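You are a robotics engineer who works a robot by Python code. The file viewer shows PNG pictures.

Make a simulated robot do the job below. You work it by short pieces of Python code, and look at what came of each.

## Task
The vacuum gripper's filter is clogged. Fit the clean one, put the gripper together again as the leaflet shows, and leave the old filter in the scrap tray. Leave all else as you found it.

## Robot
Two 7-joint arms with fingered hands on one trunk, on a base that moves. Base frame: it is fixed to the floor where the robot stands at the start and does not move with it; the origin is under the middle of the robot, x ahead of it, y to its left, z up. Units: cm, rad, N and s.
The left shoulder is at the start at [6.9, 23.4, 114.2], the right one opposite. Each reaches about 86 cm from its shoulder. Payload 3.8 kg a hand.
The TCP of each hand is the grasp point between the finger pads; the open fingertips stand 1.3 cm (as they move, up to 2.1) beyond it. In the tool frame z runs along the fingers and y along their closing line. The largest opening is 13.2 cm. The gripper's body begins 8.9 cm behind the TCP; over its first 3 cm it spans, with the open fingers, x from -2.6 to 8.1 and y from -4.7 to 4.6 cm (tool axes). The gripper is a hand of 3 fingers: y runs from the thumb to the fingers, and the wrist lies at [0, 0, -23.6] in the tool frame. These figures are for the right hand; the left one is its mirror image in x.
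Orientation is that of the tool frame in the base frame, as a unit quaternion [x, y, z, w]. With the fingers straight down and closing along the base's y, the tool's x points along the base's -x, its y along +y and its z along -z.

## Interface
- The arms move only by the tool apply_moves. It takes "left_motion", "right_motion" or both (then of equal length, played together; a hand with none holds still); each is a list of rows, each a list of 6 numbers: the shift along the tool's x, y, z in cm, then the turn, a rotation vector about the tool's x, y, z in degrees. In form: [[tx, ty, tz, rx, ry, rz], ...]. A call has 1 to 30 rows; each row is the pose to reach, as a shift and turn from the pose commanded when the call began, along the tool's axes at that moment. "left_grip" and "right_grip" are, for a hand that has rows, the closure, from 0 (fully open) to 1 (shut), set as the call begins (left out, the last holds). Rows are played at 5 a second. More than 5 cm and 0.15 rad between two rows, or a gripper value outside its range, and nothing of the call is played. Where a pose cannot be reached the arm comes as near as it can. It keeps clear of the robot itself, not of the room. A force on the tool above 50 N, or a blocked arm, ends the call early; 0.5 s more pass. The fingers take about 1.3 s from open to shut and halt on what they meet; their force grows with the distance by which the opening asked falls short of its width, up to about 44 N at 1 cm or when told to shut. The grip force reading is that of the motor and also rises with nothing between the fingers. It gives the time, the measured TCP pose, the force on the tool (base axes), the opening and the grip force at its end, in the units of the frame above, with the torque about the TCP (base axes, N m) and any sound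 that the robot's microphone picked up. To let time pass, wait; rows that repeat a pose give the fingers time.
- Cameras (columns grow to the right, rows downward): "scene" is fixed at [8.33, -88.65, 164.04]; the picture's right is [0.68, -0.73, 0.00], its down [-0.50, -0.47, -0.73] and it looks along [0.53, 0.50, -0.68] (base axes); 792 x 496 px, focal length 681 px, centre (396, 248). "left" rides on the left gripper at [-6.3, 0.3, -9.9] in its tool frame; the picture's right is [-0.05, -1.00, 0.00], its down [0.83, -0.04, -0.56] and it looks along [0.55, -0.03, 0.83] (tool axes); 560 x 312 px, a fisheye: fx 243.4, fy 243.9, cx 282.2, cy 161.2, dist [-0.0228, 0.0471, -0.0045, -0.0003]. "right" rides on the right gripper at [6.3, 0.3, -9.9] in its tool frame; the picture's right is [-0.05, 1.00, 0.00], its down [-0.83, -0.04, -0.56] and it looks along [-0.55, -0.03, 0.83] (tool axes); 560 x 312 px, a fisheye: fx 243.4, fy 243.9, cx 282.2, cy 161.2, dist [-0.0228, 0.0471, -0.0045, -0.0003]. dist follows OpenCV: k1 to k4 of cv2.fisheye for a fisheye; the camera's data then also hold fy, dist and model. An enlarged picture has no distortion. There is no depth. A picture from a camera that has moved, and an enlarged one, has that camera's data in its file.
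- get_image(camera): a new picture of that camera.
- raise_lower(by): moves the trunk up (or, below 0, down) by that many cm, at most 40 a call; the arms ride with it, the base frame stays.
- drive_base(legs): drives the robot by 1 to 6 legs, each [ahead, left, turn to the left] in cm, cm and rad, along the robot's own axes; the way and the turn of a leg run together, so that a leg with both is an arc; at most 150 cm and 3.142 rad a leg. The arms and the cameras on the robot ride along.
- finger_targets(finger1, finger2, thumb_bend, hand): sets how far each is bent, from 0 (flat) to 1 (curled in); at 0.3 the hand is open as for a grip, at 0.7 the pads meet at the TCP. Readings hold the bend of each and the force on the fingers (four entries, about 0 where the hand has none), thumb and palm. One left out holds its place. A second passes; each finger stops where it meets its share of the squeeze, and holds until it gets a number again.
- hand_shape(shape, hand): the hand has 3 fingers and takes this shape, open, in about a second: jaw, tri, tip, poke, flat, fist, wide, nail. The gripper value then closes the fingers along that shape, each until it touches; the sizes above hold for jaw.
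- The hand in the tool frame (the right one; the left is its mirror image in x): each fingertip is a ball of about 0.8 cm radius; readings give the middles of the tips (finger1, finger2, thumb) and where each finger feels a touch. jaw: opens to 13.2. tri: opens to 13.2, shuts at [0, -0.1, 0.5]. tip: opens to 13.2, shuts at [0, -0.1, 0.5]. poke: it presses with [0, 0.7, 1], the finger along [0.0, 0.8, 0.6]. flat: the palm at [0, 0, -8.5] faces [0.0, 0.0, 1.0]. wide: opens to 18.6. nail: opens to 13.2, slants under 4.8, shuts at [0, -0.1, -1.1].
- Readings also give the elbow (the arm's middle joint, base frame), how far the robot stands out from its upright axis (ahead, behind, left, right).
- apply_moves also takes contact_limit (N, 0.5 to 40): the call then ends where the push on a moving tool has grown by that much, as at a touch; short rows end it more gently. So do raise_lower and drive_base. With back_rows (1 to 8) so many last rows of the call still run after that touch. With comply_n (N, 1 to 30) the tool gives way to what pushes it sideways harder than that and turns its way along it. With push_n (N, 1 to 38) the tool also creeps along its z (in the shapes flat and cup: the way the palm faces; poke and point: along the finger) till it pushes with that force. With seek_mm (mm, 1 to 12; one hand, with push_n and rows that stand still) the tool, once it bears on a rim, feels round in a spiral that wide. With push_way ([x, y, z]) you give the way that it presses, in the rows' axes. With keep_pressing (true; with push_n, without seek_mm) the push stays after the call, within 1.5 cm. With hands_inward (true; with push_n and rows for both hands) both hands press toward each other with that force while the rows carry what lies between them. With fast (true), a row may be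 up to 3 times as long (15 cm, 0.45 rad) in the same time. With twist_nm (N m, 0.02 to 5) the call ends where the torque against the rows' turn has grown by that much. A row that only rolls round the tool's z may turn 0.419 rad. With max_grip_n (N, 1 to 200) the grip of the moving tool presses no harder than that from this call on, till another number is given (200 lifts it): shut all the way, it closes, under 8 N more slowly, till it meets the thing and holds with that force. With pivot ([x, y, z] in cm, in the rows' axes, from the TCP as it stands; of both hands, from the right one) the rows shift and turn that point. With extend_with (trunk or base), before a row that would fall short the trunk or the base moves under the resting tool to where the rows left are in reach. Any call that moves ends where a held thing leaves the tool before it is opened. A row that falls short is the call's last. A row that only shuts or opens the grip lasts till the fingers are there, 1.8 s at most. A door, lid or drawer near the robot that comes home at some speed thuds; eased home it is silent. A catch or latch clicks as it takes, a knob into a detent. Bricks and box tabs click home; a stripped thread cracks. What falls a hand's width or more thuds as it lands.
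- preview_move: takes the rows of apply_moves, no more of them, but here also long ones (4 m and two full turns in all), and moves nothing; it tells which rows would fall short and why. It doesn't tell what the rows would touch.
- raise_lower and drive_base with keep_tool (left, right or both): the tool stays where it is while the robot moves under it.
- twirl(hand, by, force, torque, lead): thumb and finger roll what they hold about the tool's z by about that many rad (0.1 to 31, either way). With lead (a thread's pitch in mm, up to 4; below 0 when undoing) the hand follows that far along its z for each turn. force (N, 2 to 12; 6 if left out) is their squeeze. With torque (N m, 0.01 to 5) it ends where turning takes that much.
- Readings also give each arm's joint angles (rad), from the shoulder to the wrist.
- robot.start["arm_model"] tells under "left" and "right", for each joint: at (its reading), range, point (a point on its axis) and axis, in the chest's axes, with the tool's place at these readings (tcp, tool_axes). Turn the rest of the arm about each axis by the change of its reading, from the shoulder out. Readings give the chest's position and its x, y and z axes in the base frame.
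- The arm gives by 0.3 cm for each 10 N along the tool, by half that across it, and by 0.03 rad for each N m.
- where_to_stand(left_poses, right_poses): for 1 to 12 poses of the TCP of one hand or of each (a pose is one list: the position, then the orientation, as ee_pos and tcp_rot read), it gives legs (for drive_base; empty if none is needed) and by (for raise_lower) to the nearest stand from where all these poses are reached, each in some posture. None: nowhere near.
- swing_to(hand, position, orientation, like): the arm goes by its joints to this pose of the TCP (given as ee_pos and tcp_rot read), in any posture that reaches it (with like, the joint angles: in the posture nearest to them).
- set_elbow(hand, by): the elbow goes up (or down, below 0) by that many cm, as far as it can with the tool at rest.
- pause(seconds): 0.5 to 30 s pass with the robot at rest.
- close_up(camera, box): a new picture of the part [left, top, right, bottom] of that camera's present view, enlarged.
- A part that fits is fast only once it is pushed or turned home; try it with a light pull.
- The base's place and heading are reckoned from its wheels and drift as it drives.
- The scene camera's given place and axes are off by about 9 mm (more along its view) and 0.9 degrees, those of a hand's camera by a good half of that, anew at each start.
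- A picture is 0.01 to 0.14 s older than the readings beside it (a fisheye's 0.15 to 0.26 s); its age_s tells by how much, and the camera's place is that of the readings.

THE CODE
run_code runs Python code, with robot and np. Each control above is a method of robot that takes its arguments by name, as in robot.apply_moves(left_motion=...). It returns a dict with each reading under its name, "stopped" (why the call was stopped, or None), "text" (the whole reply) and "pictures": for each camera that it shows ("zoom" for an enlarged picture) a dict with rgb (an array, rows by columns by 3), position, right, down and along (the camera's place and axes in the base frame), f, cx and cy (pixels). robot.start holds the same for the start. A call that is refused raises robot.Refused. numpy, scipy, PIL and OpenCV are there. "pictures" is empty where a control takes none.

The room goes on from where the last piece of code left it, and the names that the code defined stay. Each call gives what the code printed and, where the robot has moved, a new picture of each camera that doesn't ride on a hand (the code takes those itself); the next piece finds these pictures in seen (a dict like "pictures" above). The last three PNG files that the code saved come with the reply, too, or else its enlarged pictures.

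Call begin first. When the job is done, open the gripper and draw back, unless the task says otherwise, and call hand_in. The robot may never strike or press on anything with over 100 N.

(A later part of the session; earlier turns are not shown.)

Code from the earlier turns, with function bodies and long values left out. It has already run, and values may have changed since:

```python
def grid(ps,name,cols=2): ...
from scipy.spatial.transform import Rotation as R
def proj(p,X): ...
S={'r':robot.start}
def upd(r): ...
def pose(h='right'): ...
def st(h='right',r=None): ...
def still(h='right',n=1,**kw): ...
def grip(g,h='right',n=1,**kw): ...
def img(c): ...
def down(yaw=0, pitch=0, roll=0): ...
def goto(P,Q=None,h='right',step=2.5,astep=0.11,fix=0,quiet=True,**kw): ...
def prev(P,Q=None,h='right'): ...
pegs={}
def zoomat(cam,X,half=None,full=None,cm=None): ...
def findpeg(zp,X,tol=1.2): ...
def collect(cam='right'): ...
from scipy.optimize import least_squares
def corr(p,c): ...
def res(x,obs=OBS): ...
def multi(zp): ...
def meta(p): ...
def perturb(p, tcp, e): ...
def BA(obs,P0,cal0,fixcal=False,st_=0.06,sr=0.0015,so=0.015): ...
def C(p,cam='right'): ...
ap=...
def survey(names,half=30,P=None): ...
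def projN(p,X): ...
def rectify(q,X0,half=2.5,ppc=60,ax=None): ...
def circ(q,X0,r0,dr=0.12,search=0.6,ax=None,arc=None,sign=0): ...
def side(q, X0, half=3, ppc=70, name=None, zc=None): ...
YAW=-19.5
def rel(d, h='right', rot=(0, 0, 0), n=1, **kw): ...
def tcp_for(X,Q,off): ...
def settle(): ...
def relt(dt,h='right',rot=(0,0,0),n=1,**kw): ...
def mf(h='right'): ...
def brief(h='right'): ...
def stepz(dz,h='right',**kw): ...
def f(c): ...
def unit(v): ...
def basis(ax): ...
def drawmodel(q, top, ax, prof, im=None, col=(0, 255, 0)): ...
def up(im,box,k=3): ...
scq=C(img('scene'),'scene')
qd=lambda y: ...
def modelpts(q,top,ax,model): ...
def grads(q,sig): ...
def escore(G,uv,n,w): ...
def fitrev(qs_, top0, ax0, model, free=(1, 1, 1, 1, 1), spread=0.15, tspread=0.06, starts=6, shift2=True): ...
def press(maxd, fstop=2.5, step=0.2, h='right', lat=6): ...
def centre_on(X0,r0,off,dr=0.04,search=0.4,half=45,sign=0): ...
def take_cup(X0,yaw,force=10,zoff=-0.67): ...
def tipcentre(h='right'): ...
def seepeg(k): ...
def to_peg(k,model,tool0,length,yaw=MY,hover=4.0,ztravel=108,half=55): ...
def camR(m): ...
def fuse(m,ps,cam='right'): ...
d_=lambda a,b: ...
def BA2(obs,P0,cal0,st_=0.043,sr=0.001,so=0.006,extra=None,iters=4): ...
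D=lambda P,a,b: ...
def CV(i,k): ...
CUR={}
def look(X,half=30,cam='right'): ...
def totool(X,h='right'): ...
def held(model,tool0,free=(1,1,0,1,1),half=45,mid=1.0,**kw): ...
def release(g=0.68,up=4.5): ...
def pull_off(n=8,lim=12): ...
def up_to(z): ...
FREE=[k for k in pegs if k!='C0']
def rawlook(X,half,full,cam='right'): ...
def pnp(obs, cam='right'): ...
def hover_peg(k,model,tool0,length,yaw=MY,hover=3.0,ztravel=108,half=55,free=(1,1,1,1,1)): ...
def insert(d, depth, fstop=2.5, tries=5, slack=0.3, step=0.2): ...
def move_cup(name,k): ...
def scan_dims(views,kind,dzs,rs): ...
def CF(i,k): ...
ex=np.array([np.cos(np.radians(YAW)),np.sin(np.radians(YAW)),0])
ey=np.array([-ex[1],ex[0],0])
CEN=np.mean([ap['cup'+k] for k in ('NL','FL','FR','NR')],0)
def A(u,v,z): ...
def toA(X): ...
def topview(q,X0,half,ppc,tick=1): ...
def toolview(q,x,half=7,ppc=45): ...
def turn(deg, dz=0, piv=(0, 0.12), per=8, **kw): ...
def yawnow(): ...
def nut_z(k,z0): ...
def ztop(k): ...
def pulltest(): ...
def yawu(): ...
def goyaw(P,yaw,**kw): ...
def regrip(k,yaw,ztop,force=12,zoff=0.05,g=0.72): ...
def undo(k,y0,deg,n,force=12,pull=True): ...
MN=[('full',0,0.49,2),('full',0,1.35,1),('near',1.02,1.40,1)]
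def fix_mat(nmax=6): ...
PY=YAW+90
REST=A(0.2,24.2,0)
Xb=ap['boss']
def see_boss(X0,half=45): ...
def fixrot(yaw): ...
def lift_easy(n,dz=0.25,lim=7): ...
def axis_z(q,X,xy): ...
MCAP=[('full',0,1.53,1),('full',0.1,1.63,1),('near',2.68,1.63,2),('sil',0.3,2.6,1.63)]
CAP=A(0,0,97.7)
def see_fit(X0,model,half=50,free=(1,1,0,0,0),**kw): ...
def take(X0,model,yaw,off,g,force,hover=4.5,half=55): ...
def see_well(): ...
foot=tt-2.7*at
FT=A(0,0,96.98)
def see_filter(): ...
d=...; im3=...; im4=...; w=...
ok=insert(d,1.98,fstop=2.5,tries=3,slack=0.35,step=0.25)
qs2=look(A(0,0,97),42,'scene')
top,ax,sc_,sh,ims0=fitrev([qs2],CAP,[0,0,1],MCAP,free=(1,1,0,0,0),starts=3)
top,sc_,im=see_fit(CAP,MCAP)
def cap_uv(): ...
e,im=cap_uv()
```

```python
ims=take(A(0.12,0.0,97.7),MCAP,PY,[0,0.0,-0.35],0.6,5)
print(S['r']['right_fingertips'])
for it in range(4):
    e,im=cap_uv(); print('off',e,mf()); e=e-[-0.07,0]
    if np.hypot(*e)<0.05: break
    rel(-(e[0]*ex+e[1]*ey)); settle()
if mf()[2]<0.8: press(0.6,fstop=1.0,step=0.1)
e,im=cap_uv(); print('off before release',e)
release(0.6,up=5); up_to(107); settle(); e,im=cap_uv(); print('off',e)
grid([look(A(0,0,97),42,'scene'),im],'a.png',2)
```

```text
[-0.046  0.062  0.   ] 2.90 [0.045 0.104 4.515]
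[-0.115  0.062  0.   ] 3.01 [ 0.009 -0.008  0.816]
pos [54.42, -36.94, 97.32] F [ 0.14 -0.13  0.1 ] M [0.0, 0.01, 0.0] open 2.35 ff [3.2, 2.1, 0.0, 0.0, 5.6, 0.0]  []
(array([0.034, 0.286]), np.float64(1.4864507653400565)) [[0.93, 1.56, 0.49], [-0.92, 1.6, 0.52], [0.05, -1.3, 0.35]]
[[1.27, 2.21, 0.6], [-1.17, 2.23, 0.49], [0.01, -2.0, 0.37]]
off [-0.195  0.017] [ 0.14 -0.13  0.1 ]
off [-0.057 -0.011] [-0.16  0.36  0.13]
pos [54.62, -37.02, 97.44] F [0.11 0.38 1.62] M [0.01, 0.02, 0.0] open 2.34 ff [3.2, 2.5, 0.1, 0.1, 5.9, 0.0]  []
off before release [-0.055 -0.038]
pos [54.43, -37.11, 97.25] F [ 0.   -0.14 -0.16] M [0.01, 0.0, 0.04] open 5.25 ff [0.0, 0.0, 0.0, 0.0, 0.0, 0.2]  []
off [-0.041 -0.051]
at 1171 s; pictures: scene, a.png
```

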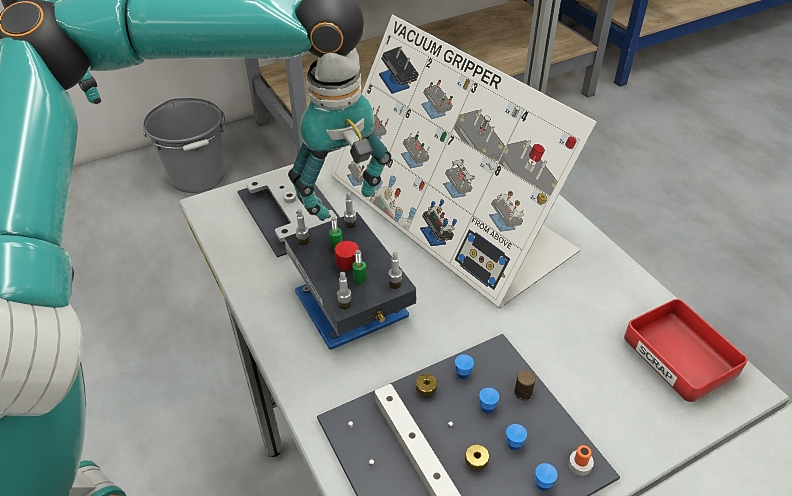

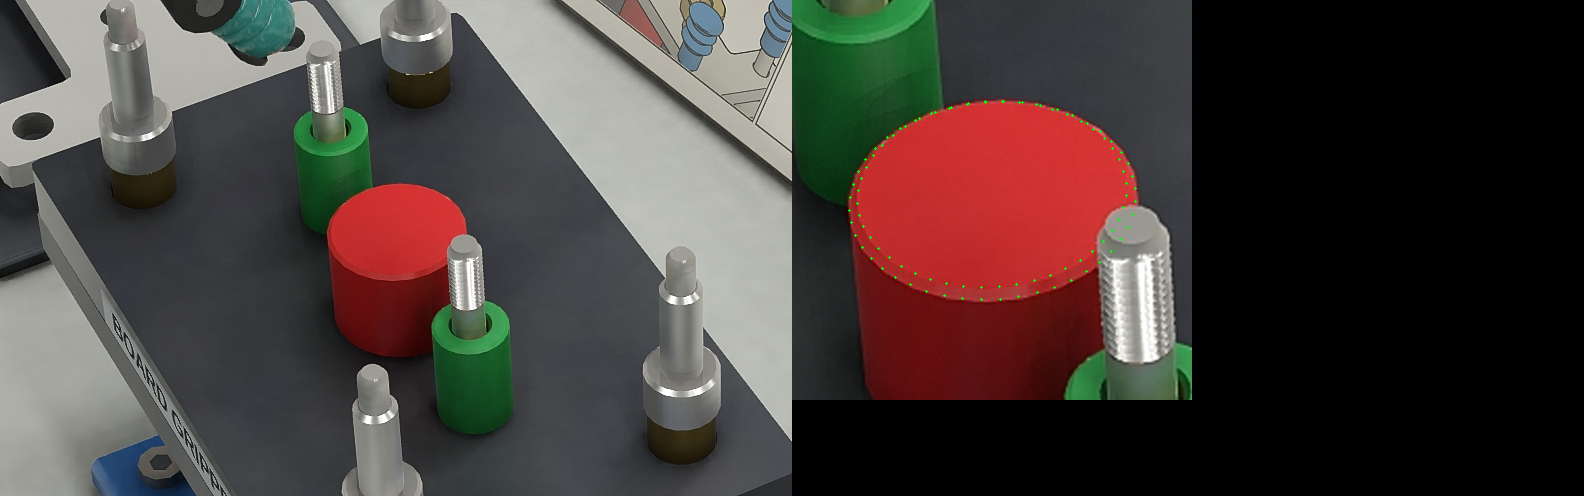

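```python
HOLES={'NL':(-3.8,7,0.56),'FL':(3.8,7,0.56),'FR':(3.8,-7,0.56),'NR':(-3.8,-7,0.56),'SL':(0,3.8,0.44),'SR':(0,-3.8,0.44)}
def plate_obs(cam,c,Rp,names,half=26,search=0.35):
    obs=[];ims=[]
    for k in names:
        u,v,r0=HOLES[k]; X0=c+Rp.apply([u,v,0]); q=look(X0,half if cam!='scene' else 42,cam)
        uv=proj(q,X0); H,W=q['rgb'].shape[:2]
        if not(20<uv[0]<W-20 and 20<uv[1]<H-20): continue
        X,r_,sc_,im=circ(q,X0,r0,0.03,search,sign=0); ims.append(im)
        if sc_>2.3: obs.append((k,q,proj(q,X)))
        else: print('weak',k,sc_)
    return obs,ims
def plate_fit(obs,c,Rp,sig=(.5,.5,.3,.03,.03,.03)):
    def f(e):
        Rq=R.from_rotvec(e[3:])*Rp
        return np.concatenate([(proj(q,c+e[:3]+Rq.apply([*HOLES[k][:2],0]))-uv)/q['f']*np.linalg.norm(c-q['position'])/0.012 for k,q,uv in obs]+[e/np.array(sig)])
    s=least_squares(f,np.zeros(6),loss='soft_l1',f_scale=2,x_scale=[.1,.1,.1,.01,.01,.01]); e=s.x
    print('plate fit n=%d res %.3f'%(len(obs),s.fun[:-6].std()*0.012),'shift',e[:3],'rot',np.degrees(e[3:]))
    return c+e[:3],R.from_rotvec(e[3:])*Rp
RA=R.from_euler('z',YAW,degrees=True)
grip(0.55); goto(A(0.2,22,107),down(PY)); goto(REST+[0,0,102],down(PY)); upd(robot.raise_lower(by=-7)); settle(); st()
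obs,ims=plate_obs('right',REST+[0,0,88.65],RA,list(HOLES))
pc,pR=plate_fit(obs,REST+[0,0,88.65],RA,(.5,.5,.3,.002,.002,.03)); print(pc,totool(pc))
grid(ims,'a.png',6)
```

```text
t=1176.8 right pos [62.67, -13.98, 95.04] yaw 70.5 zax [-0.001  0.002 -1.   ] F [-0.2, 0.2, -0.5] M [-0.01, 0.01, -0.01] open 5.86 gf 0.0 ff [0.1, 0.1, 0.1, 0.1, 0.1, 0.0] tips [[1.16, 3.73, 0.45], [-1.21, 3.72, 0.49], [0.06, -3.82, 0.42]]  
plate fit n=6 res 0.002 shift [ 0.002 -0.17   0.139] rot [-0.012  0.021 -0.246]
[ 62.674 -14.38   88.789] [ 0.344 -0.168  6.165]
at 1177 s; pictures: scene, a.png
```

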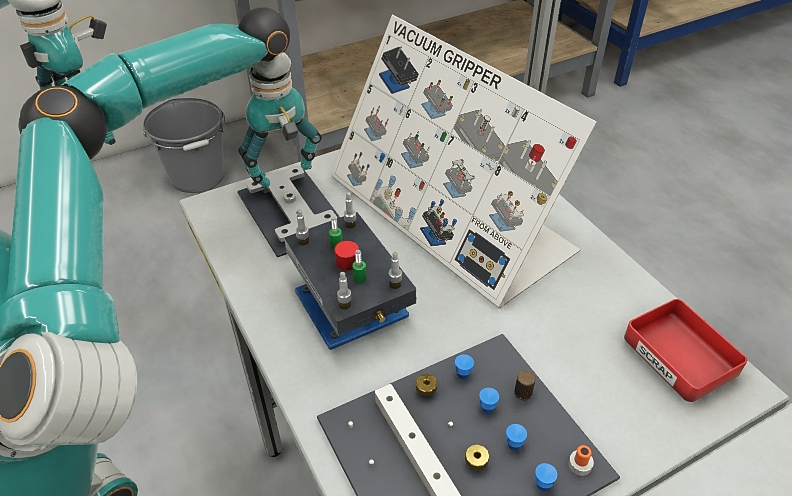

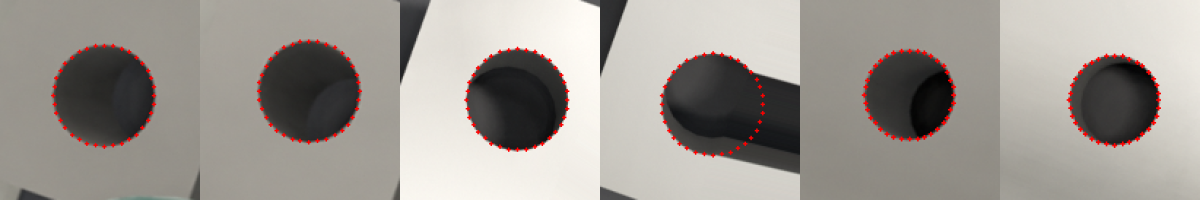

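```python
offp=np.array([0,0.03,0.0])
def rot_to(Rt): return np.degrees((CUR['right'][1].inv()*Rt).as_rotvec())
RG=RA.inv()*down(PY)   # tool in the plate's frame
d=totool(pc)-offp; r=relt(d-[0,0,1.2],rot=rot_to(pR*RG),n=5,contact_limit=4); assert not r['stopped']; settle()
obs,ims=plate_obs('right',pc,pR,['NL','FL','SL','SR']); pc,pR=plate_fit(obs,pc,pR,(.5,.5,.3,.002,.002,.03)); d=totool(pc)-offp; print(d,rot_to(pR*RG))
r=relt(d,rot=rot_to(pR*RG),n=3,contact_limit=4); settle(); print([l for l in r['text'].split('\n') if 'reach' in l])
obs,ims=plate_obs('right',pc,pR,['NL','FL','SL','SR']); pc,pR=plate_fit(obs,pc,pR,(.5,.5,.3,.002,.002,.03)); d=totool(pc)-offp; print(d,rot_to(pR*RG))
if abs(d[2])>0.1 or abs(d[0])>0.15: relt(d); settle()
grip(1.0,max_grip_n=20); still(n=6); st(); print(S['r'].get('right_touch'),mf())
assert lift_easy(3,0.35,6)
rel([0,0,5.5],n=5); settle(); st()
def plate_in_hand(c0=(0,0.05,0),names=('NL','FL','SL','SR','FR','NR')):
    p,q_=pose(); c=p+q_.apply(c0); Rp=q_*RG.inv()
    obs,ims=plate_obs('right',c,Rp,names); c,Rp=plate_fit(obs,c,Rp); ct=totool(c); Rt=CUR['right'][1].inv()*Rp
    print('in hand',ct,np.degrees((Rt*RG).as_rotvec())); return ct,Rt,ims
ct,Rt,ims=plate_in_hand(); grid(ims,'a.png',6)
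```

```text
plate fit n=4 res 0.000 shift [-0.018 -0.035  0.038] rot [0.001 0.001 0.046]
[-0.012 -0.131  1.123] [0.049 0.083 0.21 ]
[]
plate fit n=4 res 0.001 shift [0.036 0.106 0.02 ] rot [-0.002 -0.011  0.004]
[0.001 0.042 0.044] [0.038 0.115 0.202]
t=1184.4 right pos [62.73, -14.36, 88.88] yaw 70.5 zax [-0.002  0.003 -1.   ] F [0.3, 1.3, -0.8] M [0.03, -0.01, -0.02] open 3.6 gf 19.6 ff [9.0, 9.4, 0.1, 0.0, 18.2, 0.1] tips [[1.13, 2.63, 0.5], [-1.17, 2.51, 0.48], [-0.02, -2.6, 0.32]]  
[[1.17, 2.05, 0.42], [-1.1, 2.03, 0.55], [0.02, -1.97, 0.29]] [-0.27 -0.13 -0.27]
pos [62.72, -14.43, 89.12] F [ 0.44  0.12 -2.29] M [0.03, 0.02, 0.03] open 3.6 ff [8.8, 9.4, 0.0, 0.0, 18.3, 0.1]  []
pos [62.69, -14.38, 89.59] F [-0.08  0.16 -2.43] M [0.03, 0.01, 0.0] open 3.6 ff [9.0, 9.3, 0.0, 0.0, 18.3, 0.0]  []
pos [62.71, -14.4, 89.97] F [ 0.09  0.09 -2.11] M [0.01, -0.01, 0.0] open 3.6 ff [9.0, 9.4, 0.1, 0.0, 18.3, 0.1]  []
t=1189.3 right pos [62.84, -14.3, 95.4] yaw 70.5 zax [-0.001  0.002 -1.   ] F [0.2, 0.2, -2.4] M [-0.03, 0.01, 0.01] open 3.6 gf 20.6 ff [8.9, 9.5, 0.0, 0.0, 18.3, 0.0] tips [[1.13, 2.63, 0.5], [-1.17, 2.51, 0.48], [-0.02, -2.6, 0.32]]  
plate fit n=6 res 0.002 shift [ 0.049 -0.051  0.003] rot [-0.061 -0.313 -0.226]
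in hand [0.003 0.02  0.015] [ 0.353 -0.065  0.251]
at 1189 s; pictures: scene, a.png
```

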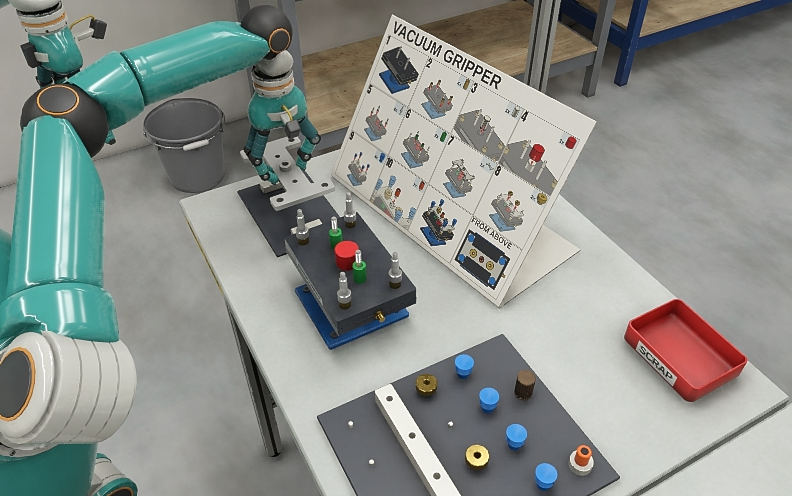

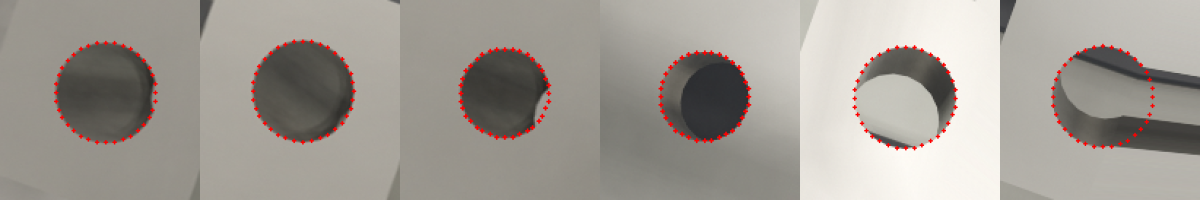

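```python
r=upd(robot.raise_lower(by=7)); st()
RT=RA*Rt.inv()   # tool orientation that sets the plate square
goto(A(0.2,22,106),RT,step=1.5); goto(A(0,0,106),RT,step=1.8)
goto(A(0,0,102.6)+[-0.05,0,0]-RT.apply(ct),RT,step=1.2,contact_limit=4); settle(); st()
def plate_world(names=('NR','FR','SR','SL')):
    look(pose()[0],30); p,q_=CUR['right']; c=p+q_.apply(ct); Rp=q_*Rt
    obs,ims=plate_obs('scene',c,Rp,names,search=0.4)
    c2,R2=plate_fit(obs,c,Rp,(.2,.2,.04,.002,.002,.01))
    e=toA(c2); rv=np.degrees((RA.inv()*R2).as_rotvec()); print('plate at',e,'rot',rv,'| by readings',toA(c),np.degrees((RA.inv()*Rp).as_rotvec()))
    return c2,R2,ims
c2,R2,ims=plate_world()
grid([look(A(0,-2,100),42,'scene'),img('right'),np.hstack(ims)],'a.png',2)
```

```text
t=1190.7 right pos [62.86, -14.29, 102.17] yaw 70.0 zax [-0.002 -0.001 -1.   ] F [-0.3, 0.0, -2.0] M [-0.01, -0.01, 0.0] open 3.6 gf 20.0 ff [8.9, 9.4, 0.0, 0.0, 18.3, 0.0] tips [[1.13, 2.63, 0.5], [-1.17, 2.51, 0.48], [-0.02, -2.6, 0.32]]  
t=1197.2 right pos [54.18, -36.85, 102.49] yaw 70.8 zax [-0.012 -0.001 -1.   ] F [-0.4, -0.1, -1.4] M [0.05, -0.01, -0.02] open 3.6 gf 20.5 ff [8.8, 9.3, 0.0, 0.0, 18.1, 0.0] tips [[1.13, 2.63, 0.5], [-1.17, 2.51, 0.48], [-0.02, -2.6, 0.32]]  
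plate fit n=4 res 0.007 shift [ 0.128 -0.117  0.005] rot [ 0.017 -0.137 -0.042]
plate at [ -0.07   -0.081 102.422] rot [-0.117  0.103 -0.038] | by readings [ -0.23   -0.013 102.417] [-0.179  0.227  0.004]
at 1197 s; pictures: scene, a.png
```

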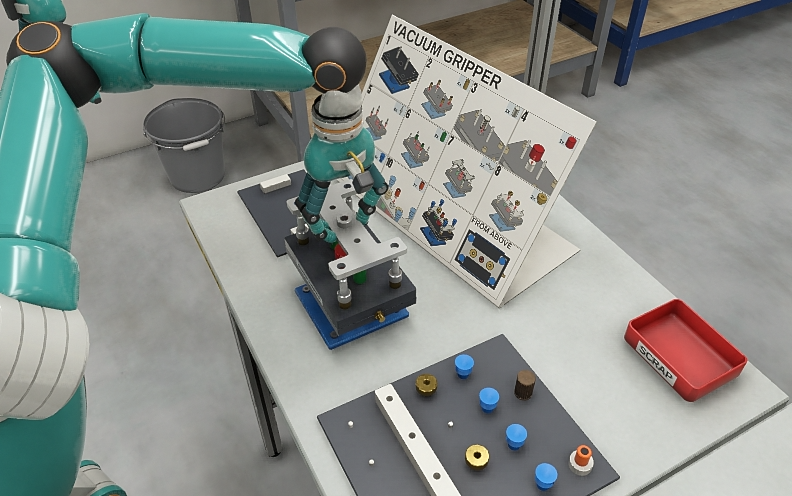

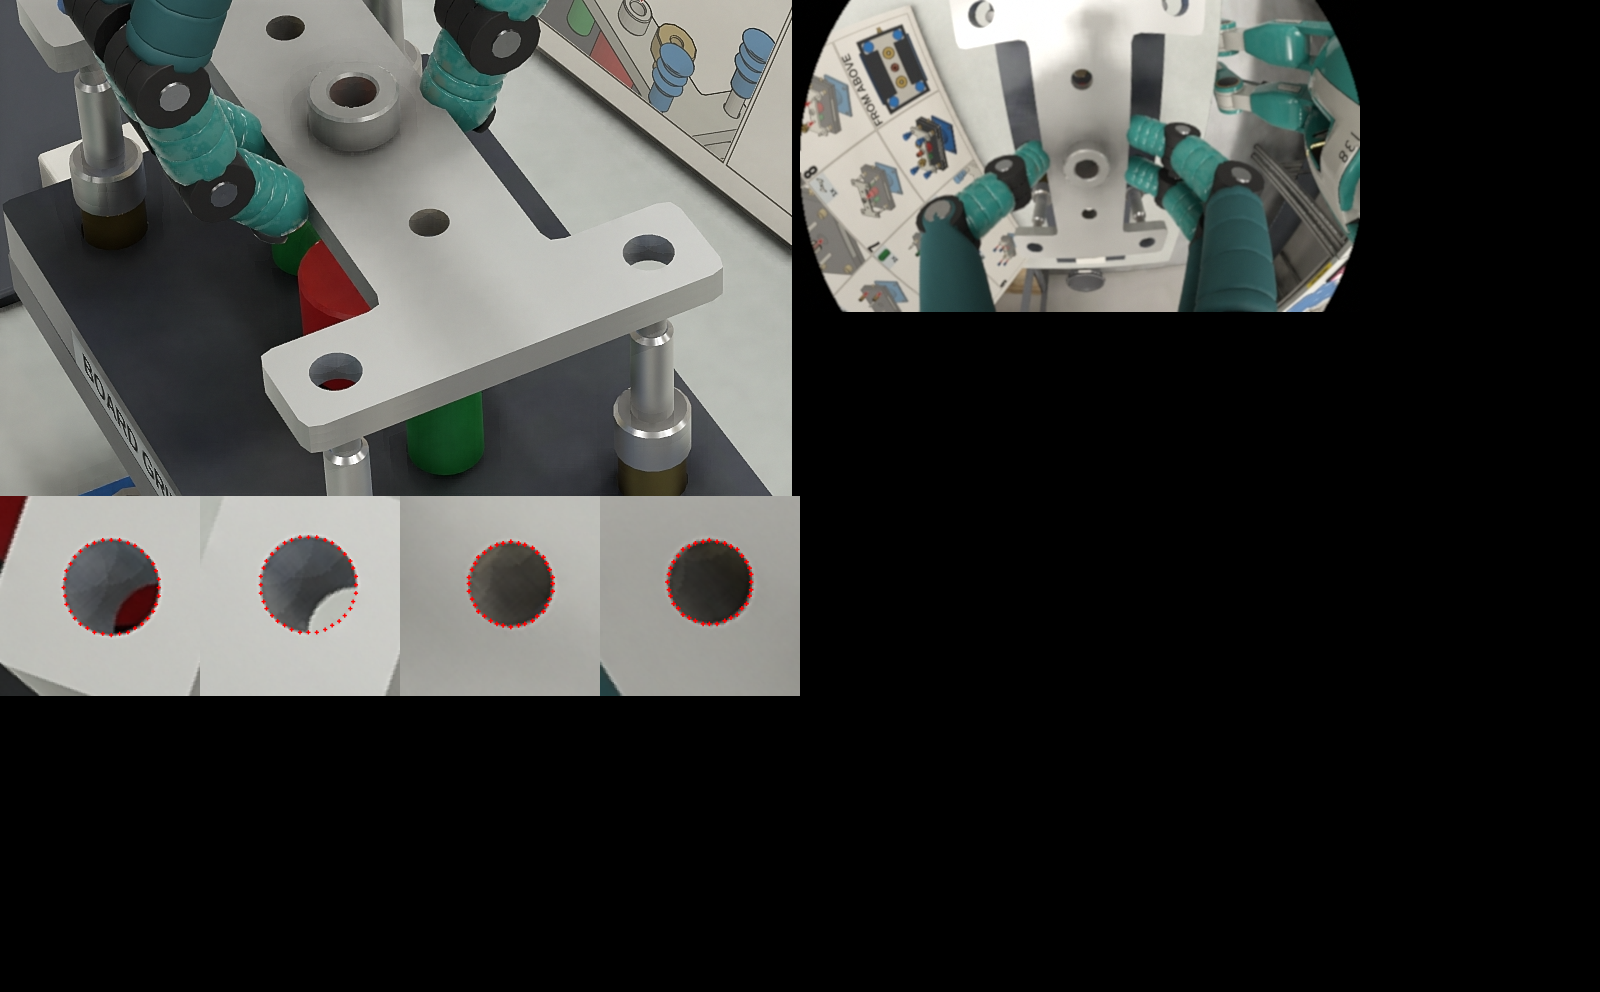

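```python
def plate_step(dz):
    c2,R2,ims=plate_world(); e=toA(c2)[:2]-[0.01,0.01]
    c=-(e[0]*ex+e[1]*ey)*0.8+[0,0,-dz]
    dt=pose()[1].inv().apply(c); rows=[list(map(float,np.r_[dt[:2],dt[2]*k,0,0,0])) for k in (0.3,0.65,1,1,1,1)]
    r=upd(robot.apply_moves(right_motion=rows,contact_limit=4)); brief()
    return (not r['stopped']) and mf()[2]<0.5
for dz in (0.5,0.5,0.3,0.3,0.3):
    if not plate_step(dz): break
c2,R2,ims=plate_world()
grid([look(A(0,-2,100),42,'scene'),img('right'),np.hstack(ims)],'a.png',2)
```

```text
plate fit n=4 res 0.007 shift [ 0.128 -0.117  0.005] rot [ 0.017 -0.138 -0.041]
plate at [ -0.07   -0.081 102.422] rot [-0.117  0.103 -0.038] | by readings [ -0.23   -0.013 102.417] [-0.179  0.227  0.004]
pos [54.47, -36.97, 101.94] F [ 0.03 -0.02 -1.9 ] M [0.02, -0.02, -0.01] open 3.6 ff [8.8, 9.2, 0.1, 0.0, 18.1, 0.0]  []
plate fit n=4 res 0.008 shift [ 0.068 -0.045  0.001] rot [ 0.008 -0.135  0.043]
plate at [  0.126   0.007 101.928] rot [-0.121  0.152 -0.021] | by readings [  0.047   0.027 101.927] [-0.174  0.277 -0.064]
pos [54.34, -36.96, 101.43] F [ 0.1   0.35 -2.2 ] M [-0.02, -0.02, 0.0] open 3.6 ff [8.8, 9.2, 0.0, 0.0, 18.0, 0.0]  []
plate fit n=4 res 0.008 shift [0.187 0.056 0.012] rot [ 0.035 -0.148 -0.001]
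plate at [  0.034   0.082 101.443] rot [-0.099  0.119 -0.005] | by readings [ -0.123  -0.034 101.432] [-0.182  0.247 -0.005]
pos [54.32, -36.95, 101.12] F [ 0.12  0.34 -2.27] M [0.0, -0.01, 0.02] open 3.55 ff [9.7, 8.6, 0.1, 0.1, 18.2, 0.0]  []
plate fit n=4 res 0.011 shift [ 0.164  0.078 -0.013] rot [-0.731  0.017  0.169]
plate at [  0.04    0.082 101.086] rot [-0.838  0.001  0.146] | by readings [ -0.089  -0.046 101.099] [-0.144  0.229 -0.021]
pos [54.25, -36.95, 100.88] F [ 0.4  -0.22 -1.86] M [0.02, 0.0, 0.0] open 3.55 ff [9.5, 8.5, 0.0, 0.1, 18.4, 0.0]  []
plate fit n=4 res 0.011 shift [ 0.11  -0.018 -0.023] rot [-0.683  0.026  0.07 ]
plate at [ -0.066   0.002 100.881] rot [-0.801  0.044  0.051] | by readings [ -0.175  -0.018 100.904] [-0.148  0.248 -0.017]
pos [54.29, -36.85, 100.62] F [ 0.32  0.01 -1.85] M [0.0, 0.02, -0.03] open 3.55 ff [9.6, 8.6, 0.1, 0.0, 18.2, 0.1]  []
plate fit n=4 res 0.011 shift [ 0.113 -0.06  -0.026] rot [-0.84   0.044  0.139]
plate at [ -0.018   0.008 100.535] rot [-0.999  0.005  0.13 ] | by readings [ -0.145   0.027 100.561] [-0.192  0.244 -0.006]
at 1204 s; pictures: scene, a.png
```

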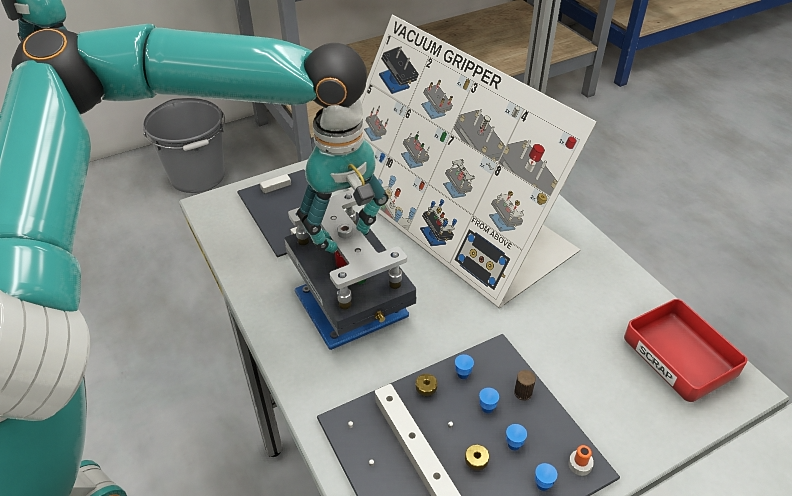

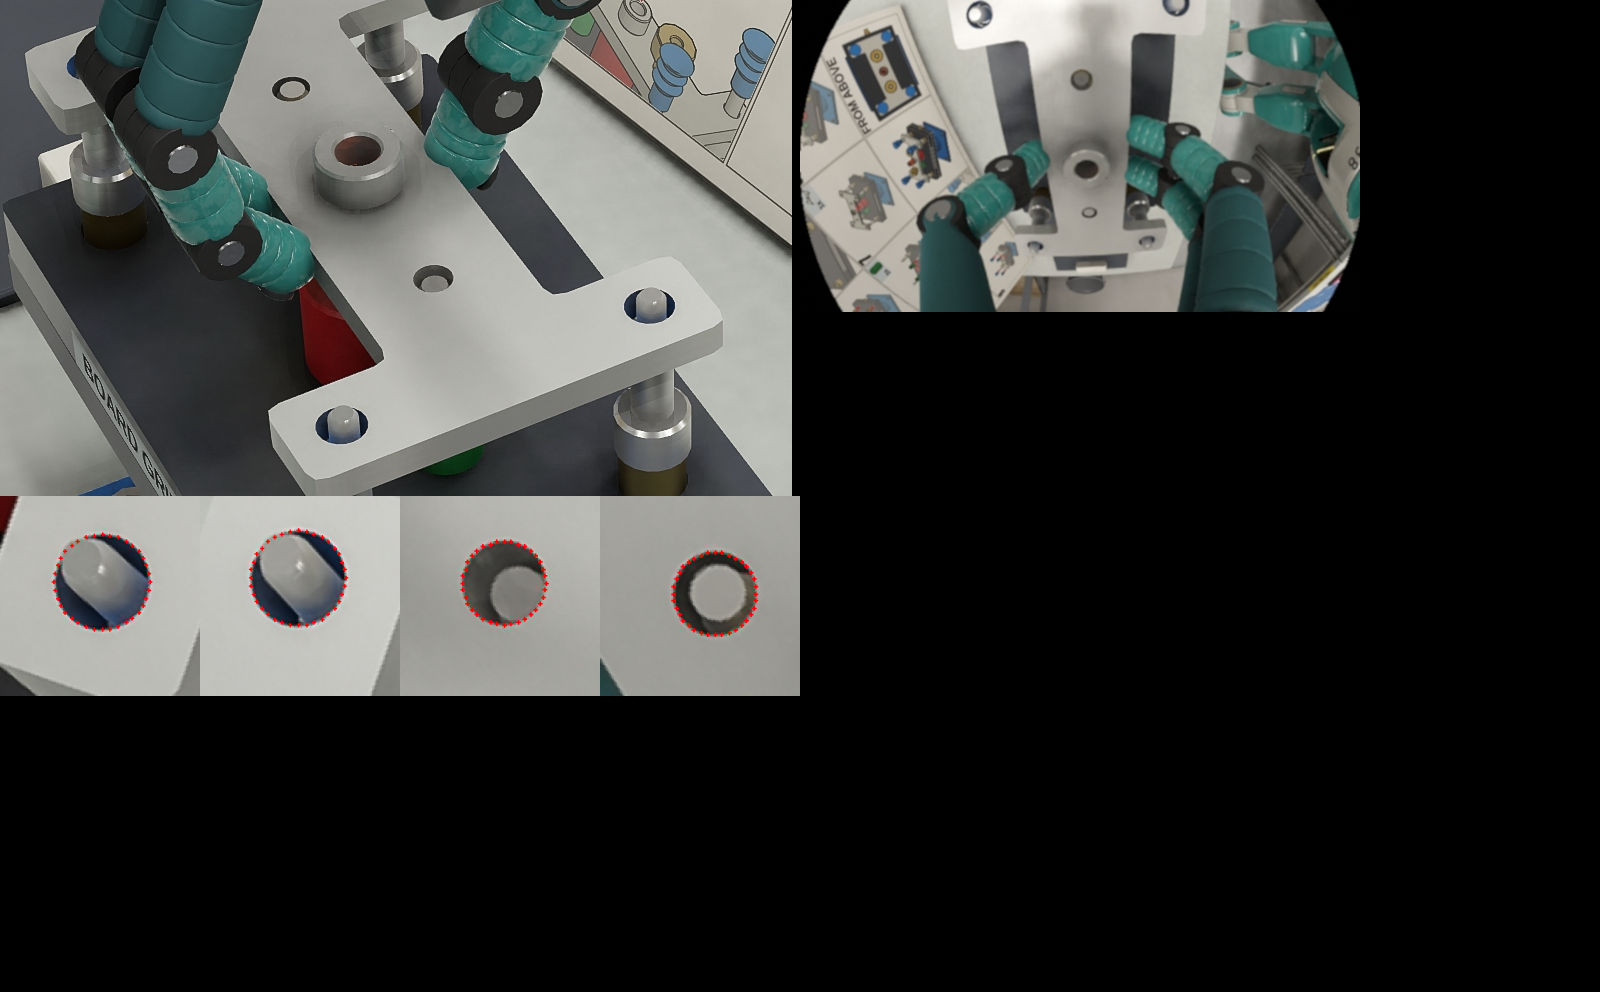

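```python
ct,Rt,_=plate_in_hand(names=('NL','FL','SL','SR','FR'))
print(rot_to(RA*Rt.inv()))
rv=rot_to(RA*Rt.inv()); assert np.abs(rv).max()<2.5
relt([0,0,0],rot=rv,n=2,contact_limit=4); settle(); brief()
def lower_easy(n,dz=0.25,fstop=1.5,lim=6):
    for i in range(n):
        F=mf(); c=np.r_[np.clip(F[:2]*0.025,-0.08,0.08)*(np.abs(F[:2])>0.7),-dz]
        dt=pose()[1].inv().apply(c); r=upd(robot.apply_moves(right_motion=[list(map(float,np.r_[dt,0,0,0]))]*4,contact_limit=lim)); brief()
        if r['stopped'] or mf()[2]>fstop: return True
    return False
lower_easy(11)
grid([look(A(0,-2,100),42,'scene'),img('right')],'a.png',2)
```

```text
plate fit n=5 res 0.001 shift [ 0.04  -0.043 -0.084] rot [-1.105 -0.11  -0.148]
in hand [-0.003  0.016  0.039] [0.454 1.019 0.123]
[ 0.146 -1.276  0.115]
pos [54.29, -36.96, 100.69] F [ 0.14 -0.25 -1.73] M [-0.02, 0.0, -0.05] open 3.55 ff [9.6, 8.6, 0.0, 0.1, 18.2, 0.0]  []
pos [54.27, -36.98, 100.32] F [ 0.49 -0.04 -2.14] M [-0.01, 0.0, -0.01] open 3.54 ff [9.6, 8.7, 0.0, 0.0, 18.3, 0.0]  []
pos [54.26, -36.92, 100.19] F [-0.01  0.21 -2.02] M [0.0, -0.02, -0.03] open 3.54 ff [9.6, 8.6, 0.0, 0.1, 18.2, 0.0]  []
pos [54.25, -36.87, 99.88] F [ 0.46  0.27 -2.07] M [0.02, 0.0, -0.01] open 3.54 ff [9.3, 8.8, 0.0, 0.1, 18.2, 0.1]  []
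pos [54.21, -36.88, 99.67] F [ 0.3  -0.22 -1.82] M [0.01, 0.02, 0.04] open 3.54 ff [9.2, 8.8, 0.0, 0.1, 18.2, 0.0]  []
pos [54.32, -36.9, 99.25] F [-0.34  0.11 -1.65] M [0.0, 0.0, 0.02] open 3.54 ff [9.3, 8.9, 0.0, 0.0, 18.2, 0.1]  []
pos [54.35, -36.89, 98.95] F [ 0.24 -0.01 -2.08] M [-0.04, -0.01, -0.04] open 3.54 ff [9.4, 9.0, 0.0, 0.0, 18.2, 0.0]  []
pos [54.18, -36.86, 98.85] F [ 0.34 -0.19 -1.88] M [0.02, 0.02, 0.04] open 3.54 ff [9.3, 8.9, 0.0, 0.1, 18.3, 0.1]  []
pos [54.22, -36.96, 98.67] F [ 0.35 -0.02  0.  ] M [0.03, 0.03, -0.02] open 3.54 ff [9.3, 9.1, 0.1, 0.0, 18.4, 0.0]  []
pos [54.23, -36.97, 98.63] F [0.04 0.25 4.02] M [-0.01, 0.0, 0.0] open 3.54 ff [9.5, 9.2, 0.1, 0.0, 18.8, 0.1]  []
at 1214 s; pictures: scene, a.png
```

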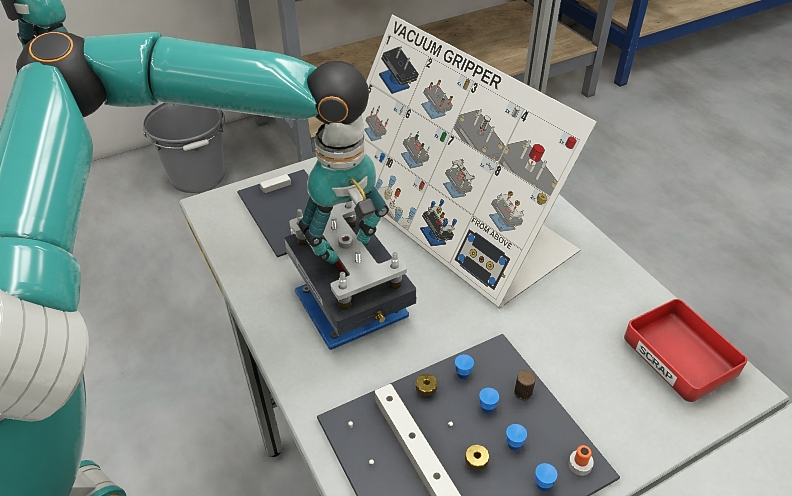

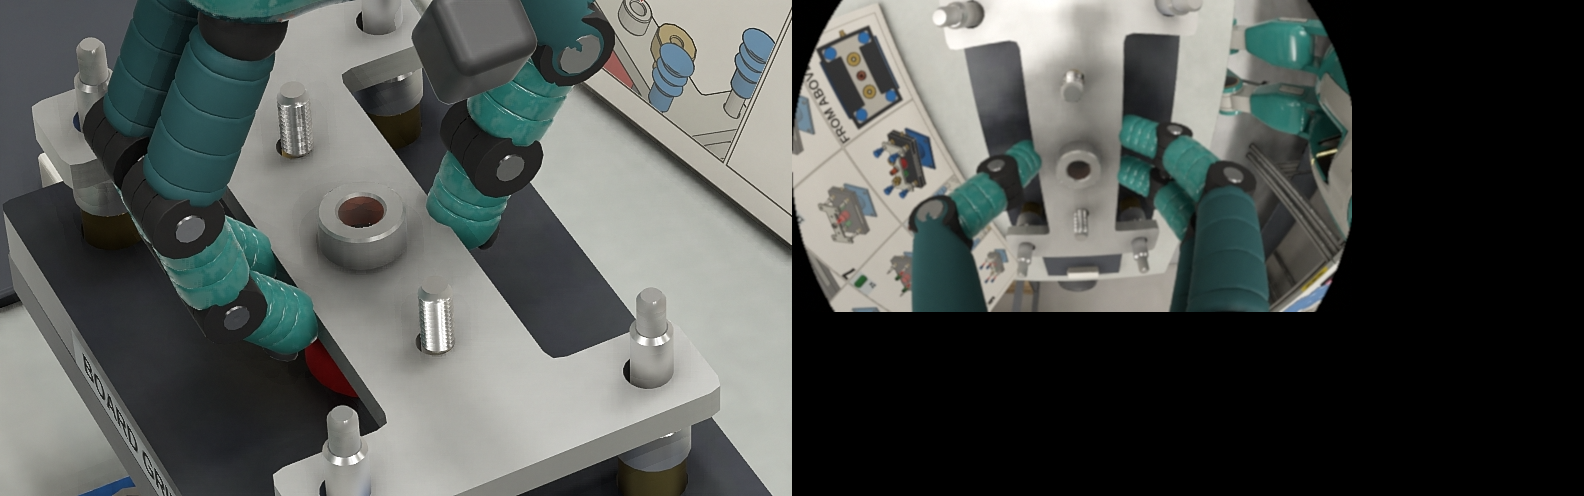

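```python
def boss_uv():
    q=look(A(0,0,99.5),42,'scene'); top,ax,sc_,sh,im=fitrev([q],A(0,0,99.55),[0,0,1],[('full',0,0.6),('full',0,1.0),('near',1.0,1.08)],free=(1,1,0,0,0),starts=3); return toA(top)[:2],im[0]
e,im=boss_uv(); print(e)
stepz(0.15)
for it in range(3):
    e,im=boss_uv(); print(e,mf())
    if np.hypot(*e)<0.035: break
    rel(-(e[0]*ex+e[1]*ey)*0.9); settle()
if mf()[2]<0: press(0.5,fstop=0.0,step=0.1)
release(0.55,up=5); up_to(107); settle()
e,im=boss_uv(); print(e)
obs,ims=plate_obs('scene',A(0,0,98.55),RA,['NL','FR','NR','SL','SR'],search=0.15); plate_fit(obs,A(0,0,98.55),RA,(.2,.2,.02,.002,.002,.01))
grid([look(A(0,0,99),50,'scene'),im,np.hstack(ims[:4])],'a.png',2)
```

```text
[ 0.001 -0.003]
pos [54.23, -36.97, 98.64] F [-0.13 -0.16  2.6 ] M [0.02, -0.07, 0.03] open 3.54 ff [9.4, 9.2, 0.1, 0.1, 18.5, 0.1]  []
[0.013 0.011] [-0.13 -0.16  2.6 ]
pos [54.23, -36.97, 98.67] F [ 0.12  0.35 -0.38] M [0.02, -0.02, 0.01] open 5.9 ff [0.0, 0.0, 0.0, 0.0, 0.1, 0.0]  []
[-0.    -0.018]
plate fit n=5 res 0.018 shift [0.005 0.101 0.002] rot [ 0.066 -0.072  0.149]
at 1222 s; pictures: scene, a.png
```

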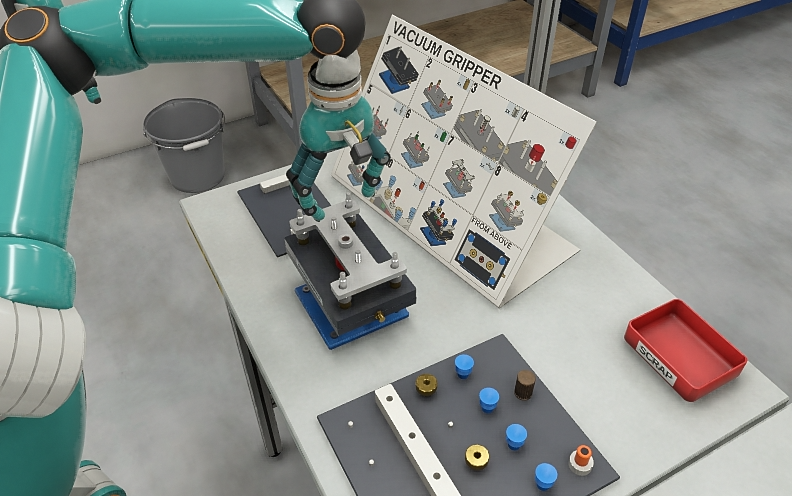

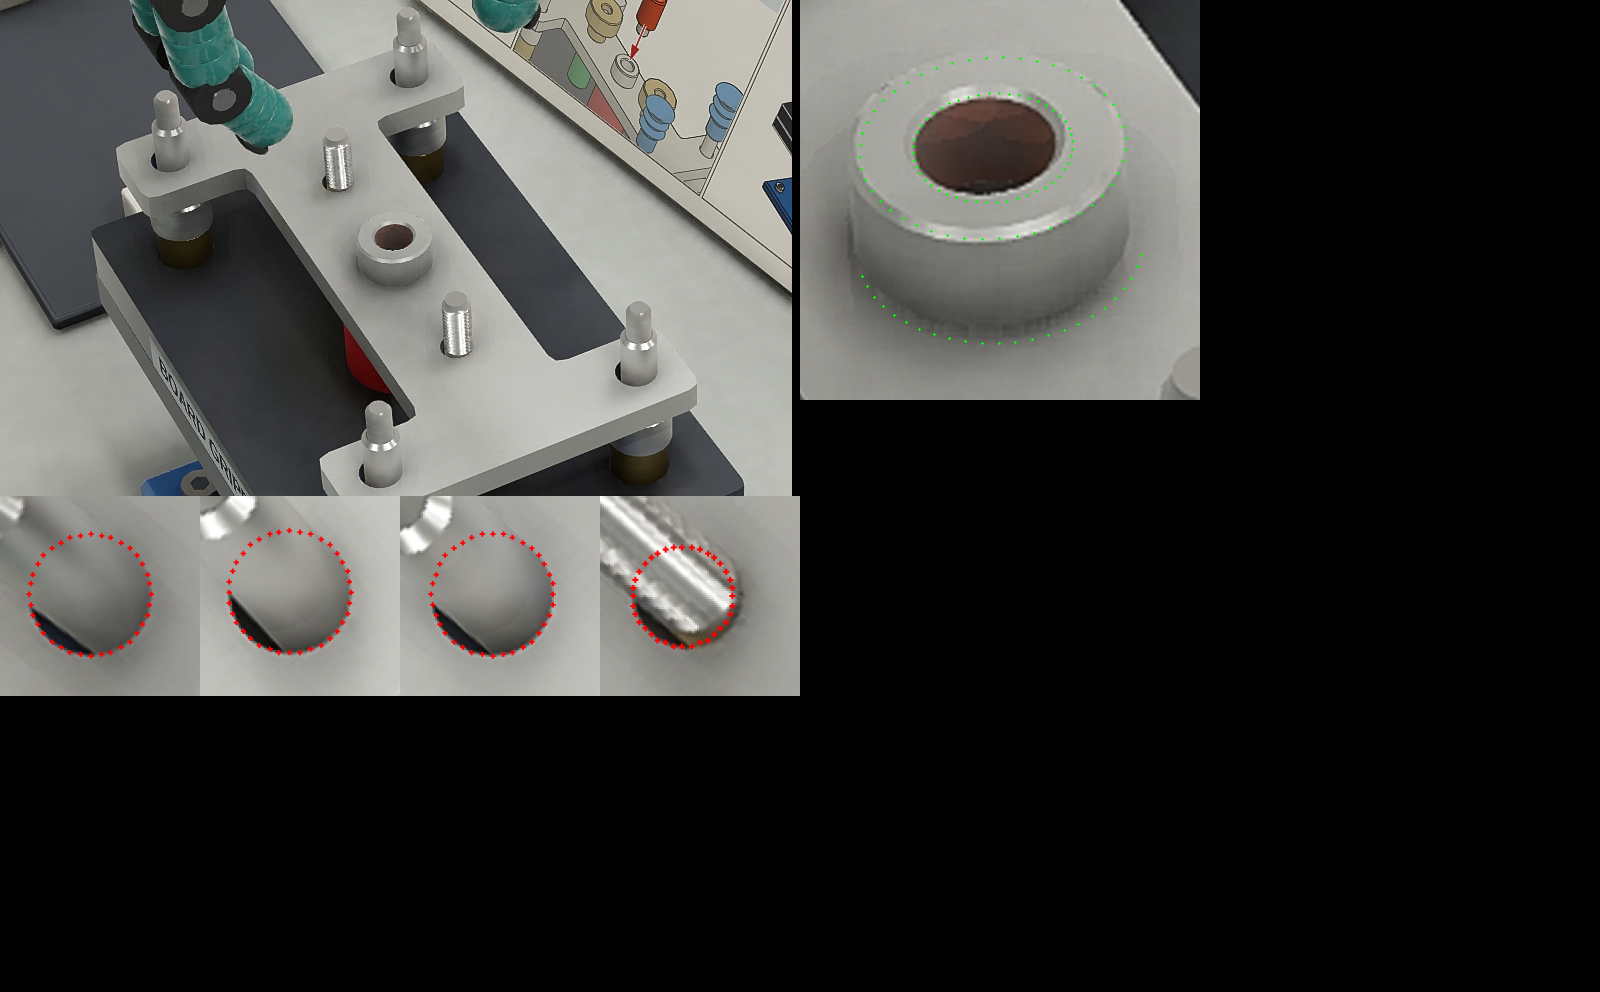

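```python
def boss_uv():
    q=look(A(0,0,99.5),42,'scene'); X,r_,sc_,im=circ(q,A(0,0,99.52),0.55,0.03,0.2,sign=1); return toA(X)[:2],im
e,im0=boss_uv(); print(e)
goto(A(0,0,103),down(PY)); settle(); top,sc_,im=see_boss(Xb); d=totool(top)-[0,0.03,-1.0]; relt(d,n=5,contact_limit=4); settle()
grip(1.0,max_grip_n=12); still(n=5); brief()
vdir=unit(np.r_[(CEN-scq['position'])[:2],0]); rdir=np.array([vdir[1],-vdir[0],0])
for it in range(5):
    e,im=boss_uv(); w=e[0]*ex+e[1]*ey; print(e,'right',w@rdir,'away',w@vdir,mf())
    if abs(w@rdir)<0.025 and abs(w@vdir)<0.05: break
    rel(-w*0.9); settle()
if mf()[2]<0: press(0.5,fstop=0.0,step=0.1)
release(0.55,up=5); up_to(107); settle()
e,im=boss_uv(); print(e)
grid([look(A(0,0,99),50,'scene'),np.hstack([im0,im])],'a.png',2)
```

```text
[-0.031  0.056]
pos [54.4, -36.76, 98.64] F [-0.07  0.21  0.1 ] M [0.0, -0.01, 0.0] open 3.6 ff [5.3, 5.4, 0.1, 0.1, 10.6, 0.0]  []
[0.033 0.056] right 0.009268734780115707 away 0.06452620032761575 [-0.07  0.21  0.1 ]
[0.035 0.056] right 0.010184409545463869 away 0.06537309358420938 [ 0.   -0.15 -0.22]
[ 0.001 -0.024] right 0.010339036960123464 away -0.02201966827135989 [ 0.3   0.06 -0.22]
pos [54.37, -36.85, 98.55] F [0.09 0.13 1.48] M [0.01, -0.02, 0.02] open 3.61 ff [5.6, 5.8, 0.1, 0.0, 11.5, 0.0]  []
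pos [54.28, -36.84, 98.47] F [0.09 0.46 0.15] M [0.01, 0.0, 0.0] open 5.9 ff [0.0, 0.0, 0.0, 0.1, 0.1, 0.0]  []
[-0.001 -0.019]
at 1237 s; pictures: scene, a.png
```

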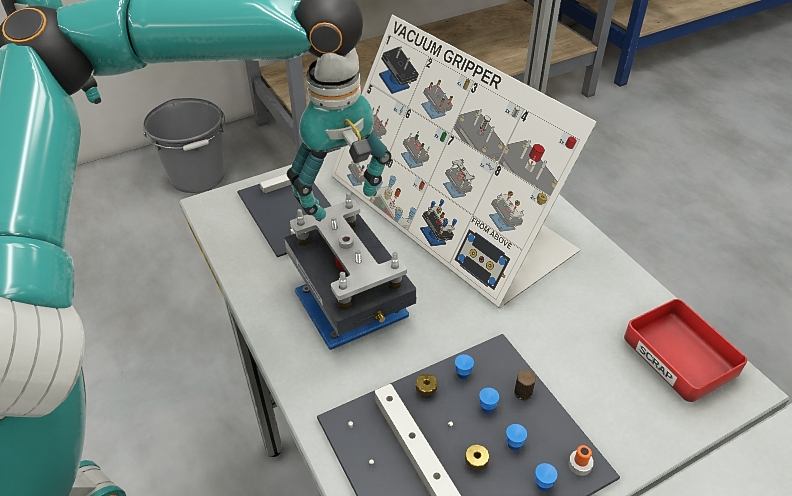

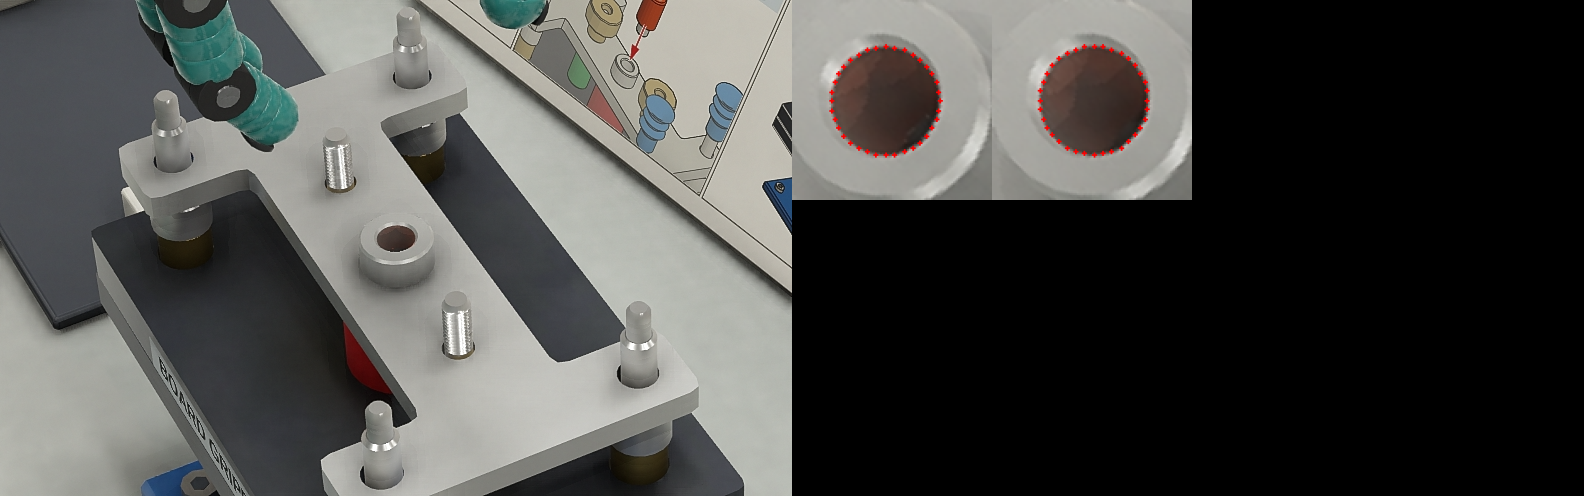

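```python
def take_nut(k):
    X0=np.r_[pegs[k][:2]+[-0.12,0],88.68]
    up_to(107); goyaw([X0[0],X0[1],107],YAW)
    ims=take(X0,MN,YAW,[0,0.15,-0.03],0.68,10,hover=4.0)
    assert lift_easy(3,0.35,5); FREE.append(k)
    return ims
def see_stud(k):
    X0=np.r_[ap[k][:2],100.35]; q=look(X0,28)
    top,ax,sc_,sh,ims=fitrev([q],X0,[0,0,1],[('full',0,0.29,1.5),('far',0.12,0.39,1),('sil',0.2,1.6,0.39,1),('near',1.8,0.44,1)],free=(1,1,0,0,0),starts=4,spread=0.12); return top,sc_,ims[0]
def nut_hover(k,yaw=48):
    X0=np.r_[ap[k][:2],100.35]
    up_to(107.5); goyaw([X0[0],X0[1],107.5],yaw); goto(tcp_for(X0+[-0.08,0.03,0],down(yaw),[0,0.15,2.1+3.3]),down(yaw)); settle()
    tt,at,im0=held(MN,[0,0.15,-0.03],half=58,starts=3,mid=0.5,free=(1,1,1,1,1))
    tt,at,im1=held(MN[:2],[0,0.15,-0.03],half=58,starts=3,mid=0.5,free=(1,1,1,0,0)); foot=tt+[0,0,2.1]
    for it in range(3):
        w,sc_,im2=see_stud(k); d=totool(w)-foot; print(w-X0,'%.2f'%sc_,d)
        if np.hypot(*d[:2])<0.07 or it==2: break
        relt([d[0],d[1],0]); settle()
    # cross-check with the scene camera
    p,q_=CUR['right']; T=p+q_.apply(tt); qs=look(T,42,'scene'); X,r_,s2,im3=circ(qs,T,1.36,0.02,0.4); print('scene: nut at',toA(X)-toA(X0),s2)
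    return d,[im0,im1,im2,im3]
ims=take_nut('B0')
d,ims2=nut_hover('nutL')
grid([ims[1]]+ims2,'a.png',3)
```

```text
[-0.148  0.078  0.   ] 5.50 [0.089 0.133 3.999]
[-0.109  0.02   0.   ] 5.08 [0.014 0.011 0.787]
pos [49.41, -55.74, 88.72] F [-0.03 -0.14  0.17] M [0.01, -0.01, -0.01] open 2.09 ff [4.7, 4.2, 0.1, 0.0, 8.9, 0.1]  []
(array([-0.109,  0.01 ]), np.float64(1.1640774366823066)) [[0.65, 1.16, 0.51], [-0.72, 1.26, 0.52], [0.04, -1.23, 0.37]]
pos [49.56, -55.65, 89.05] F [-0.02  0.2  -0.43] M [0.04, -0.01, -0.03] open 2.09 ff [4.9, 4.3, 0.0, 0.0, 8.9, 0.0]  []
pos [49.46, -55.56, 89.42] F [-0.27  0.15 -0.94] M [0.0, 0.02, 0.02] open 2.09 ff [4.9, 4.5, 0.0, 0.1, 8.8, 0.1]  []
pos [49.71, -55.74, 89.79] F [ 0.25 -0.12 -0.74] M [-0.02, 0.01, 0.01] open 2.09 ff [4.8, 4.5, 0.0, 0.1, 8.8, 0.0]  []
held top [-0.029  0.065 -0.162] tilt [-1.   0.8] score 3.01
held top [-0.071  0.071 -0.103] tilt [0. 0.] score 3.00
[-0.179  0.107  0.   ] 2.09 [-0.089  0.009  3.405]
[-0.019  0.224  0.   ] 1.69 [0.026 0.121 3.424]
[-0.057  0.119  0.   ] 1.72 [0.033 0.009 3.578]
scene: nut at [-0.077  0.009  5.678] 3.1257471629171496
at 1261 s; pictures: scene, a.png
```

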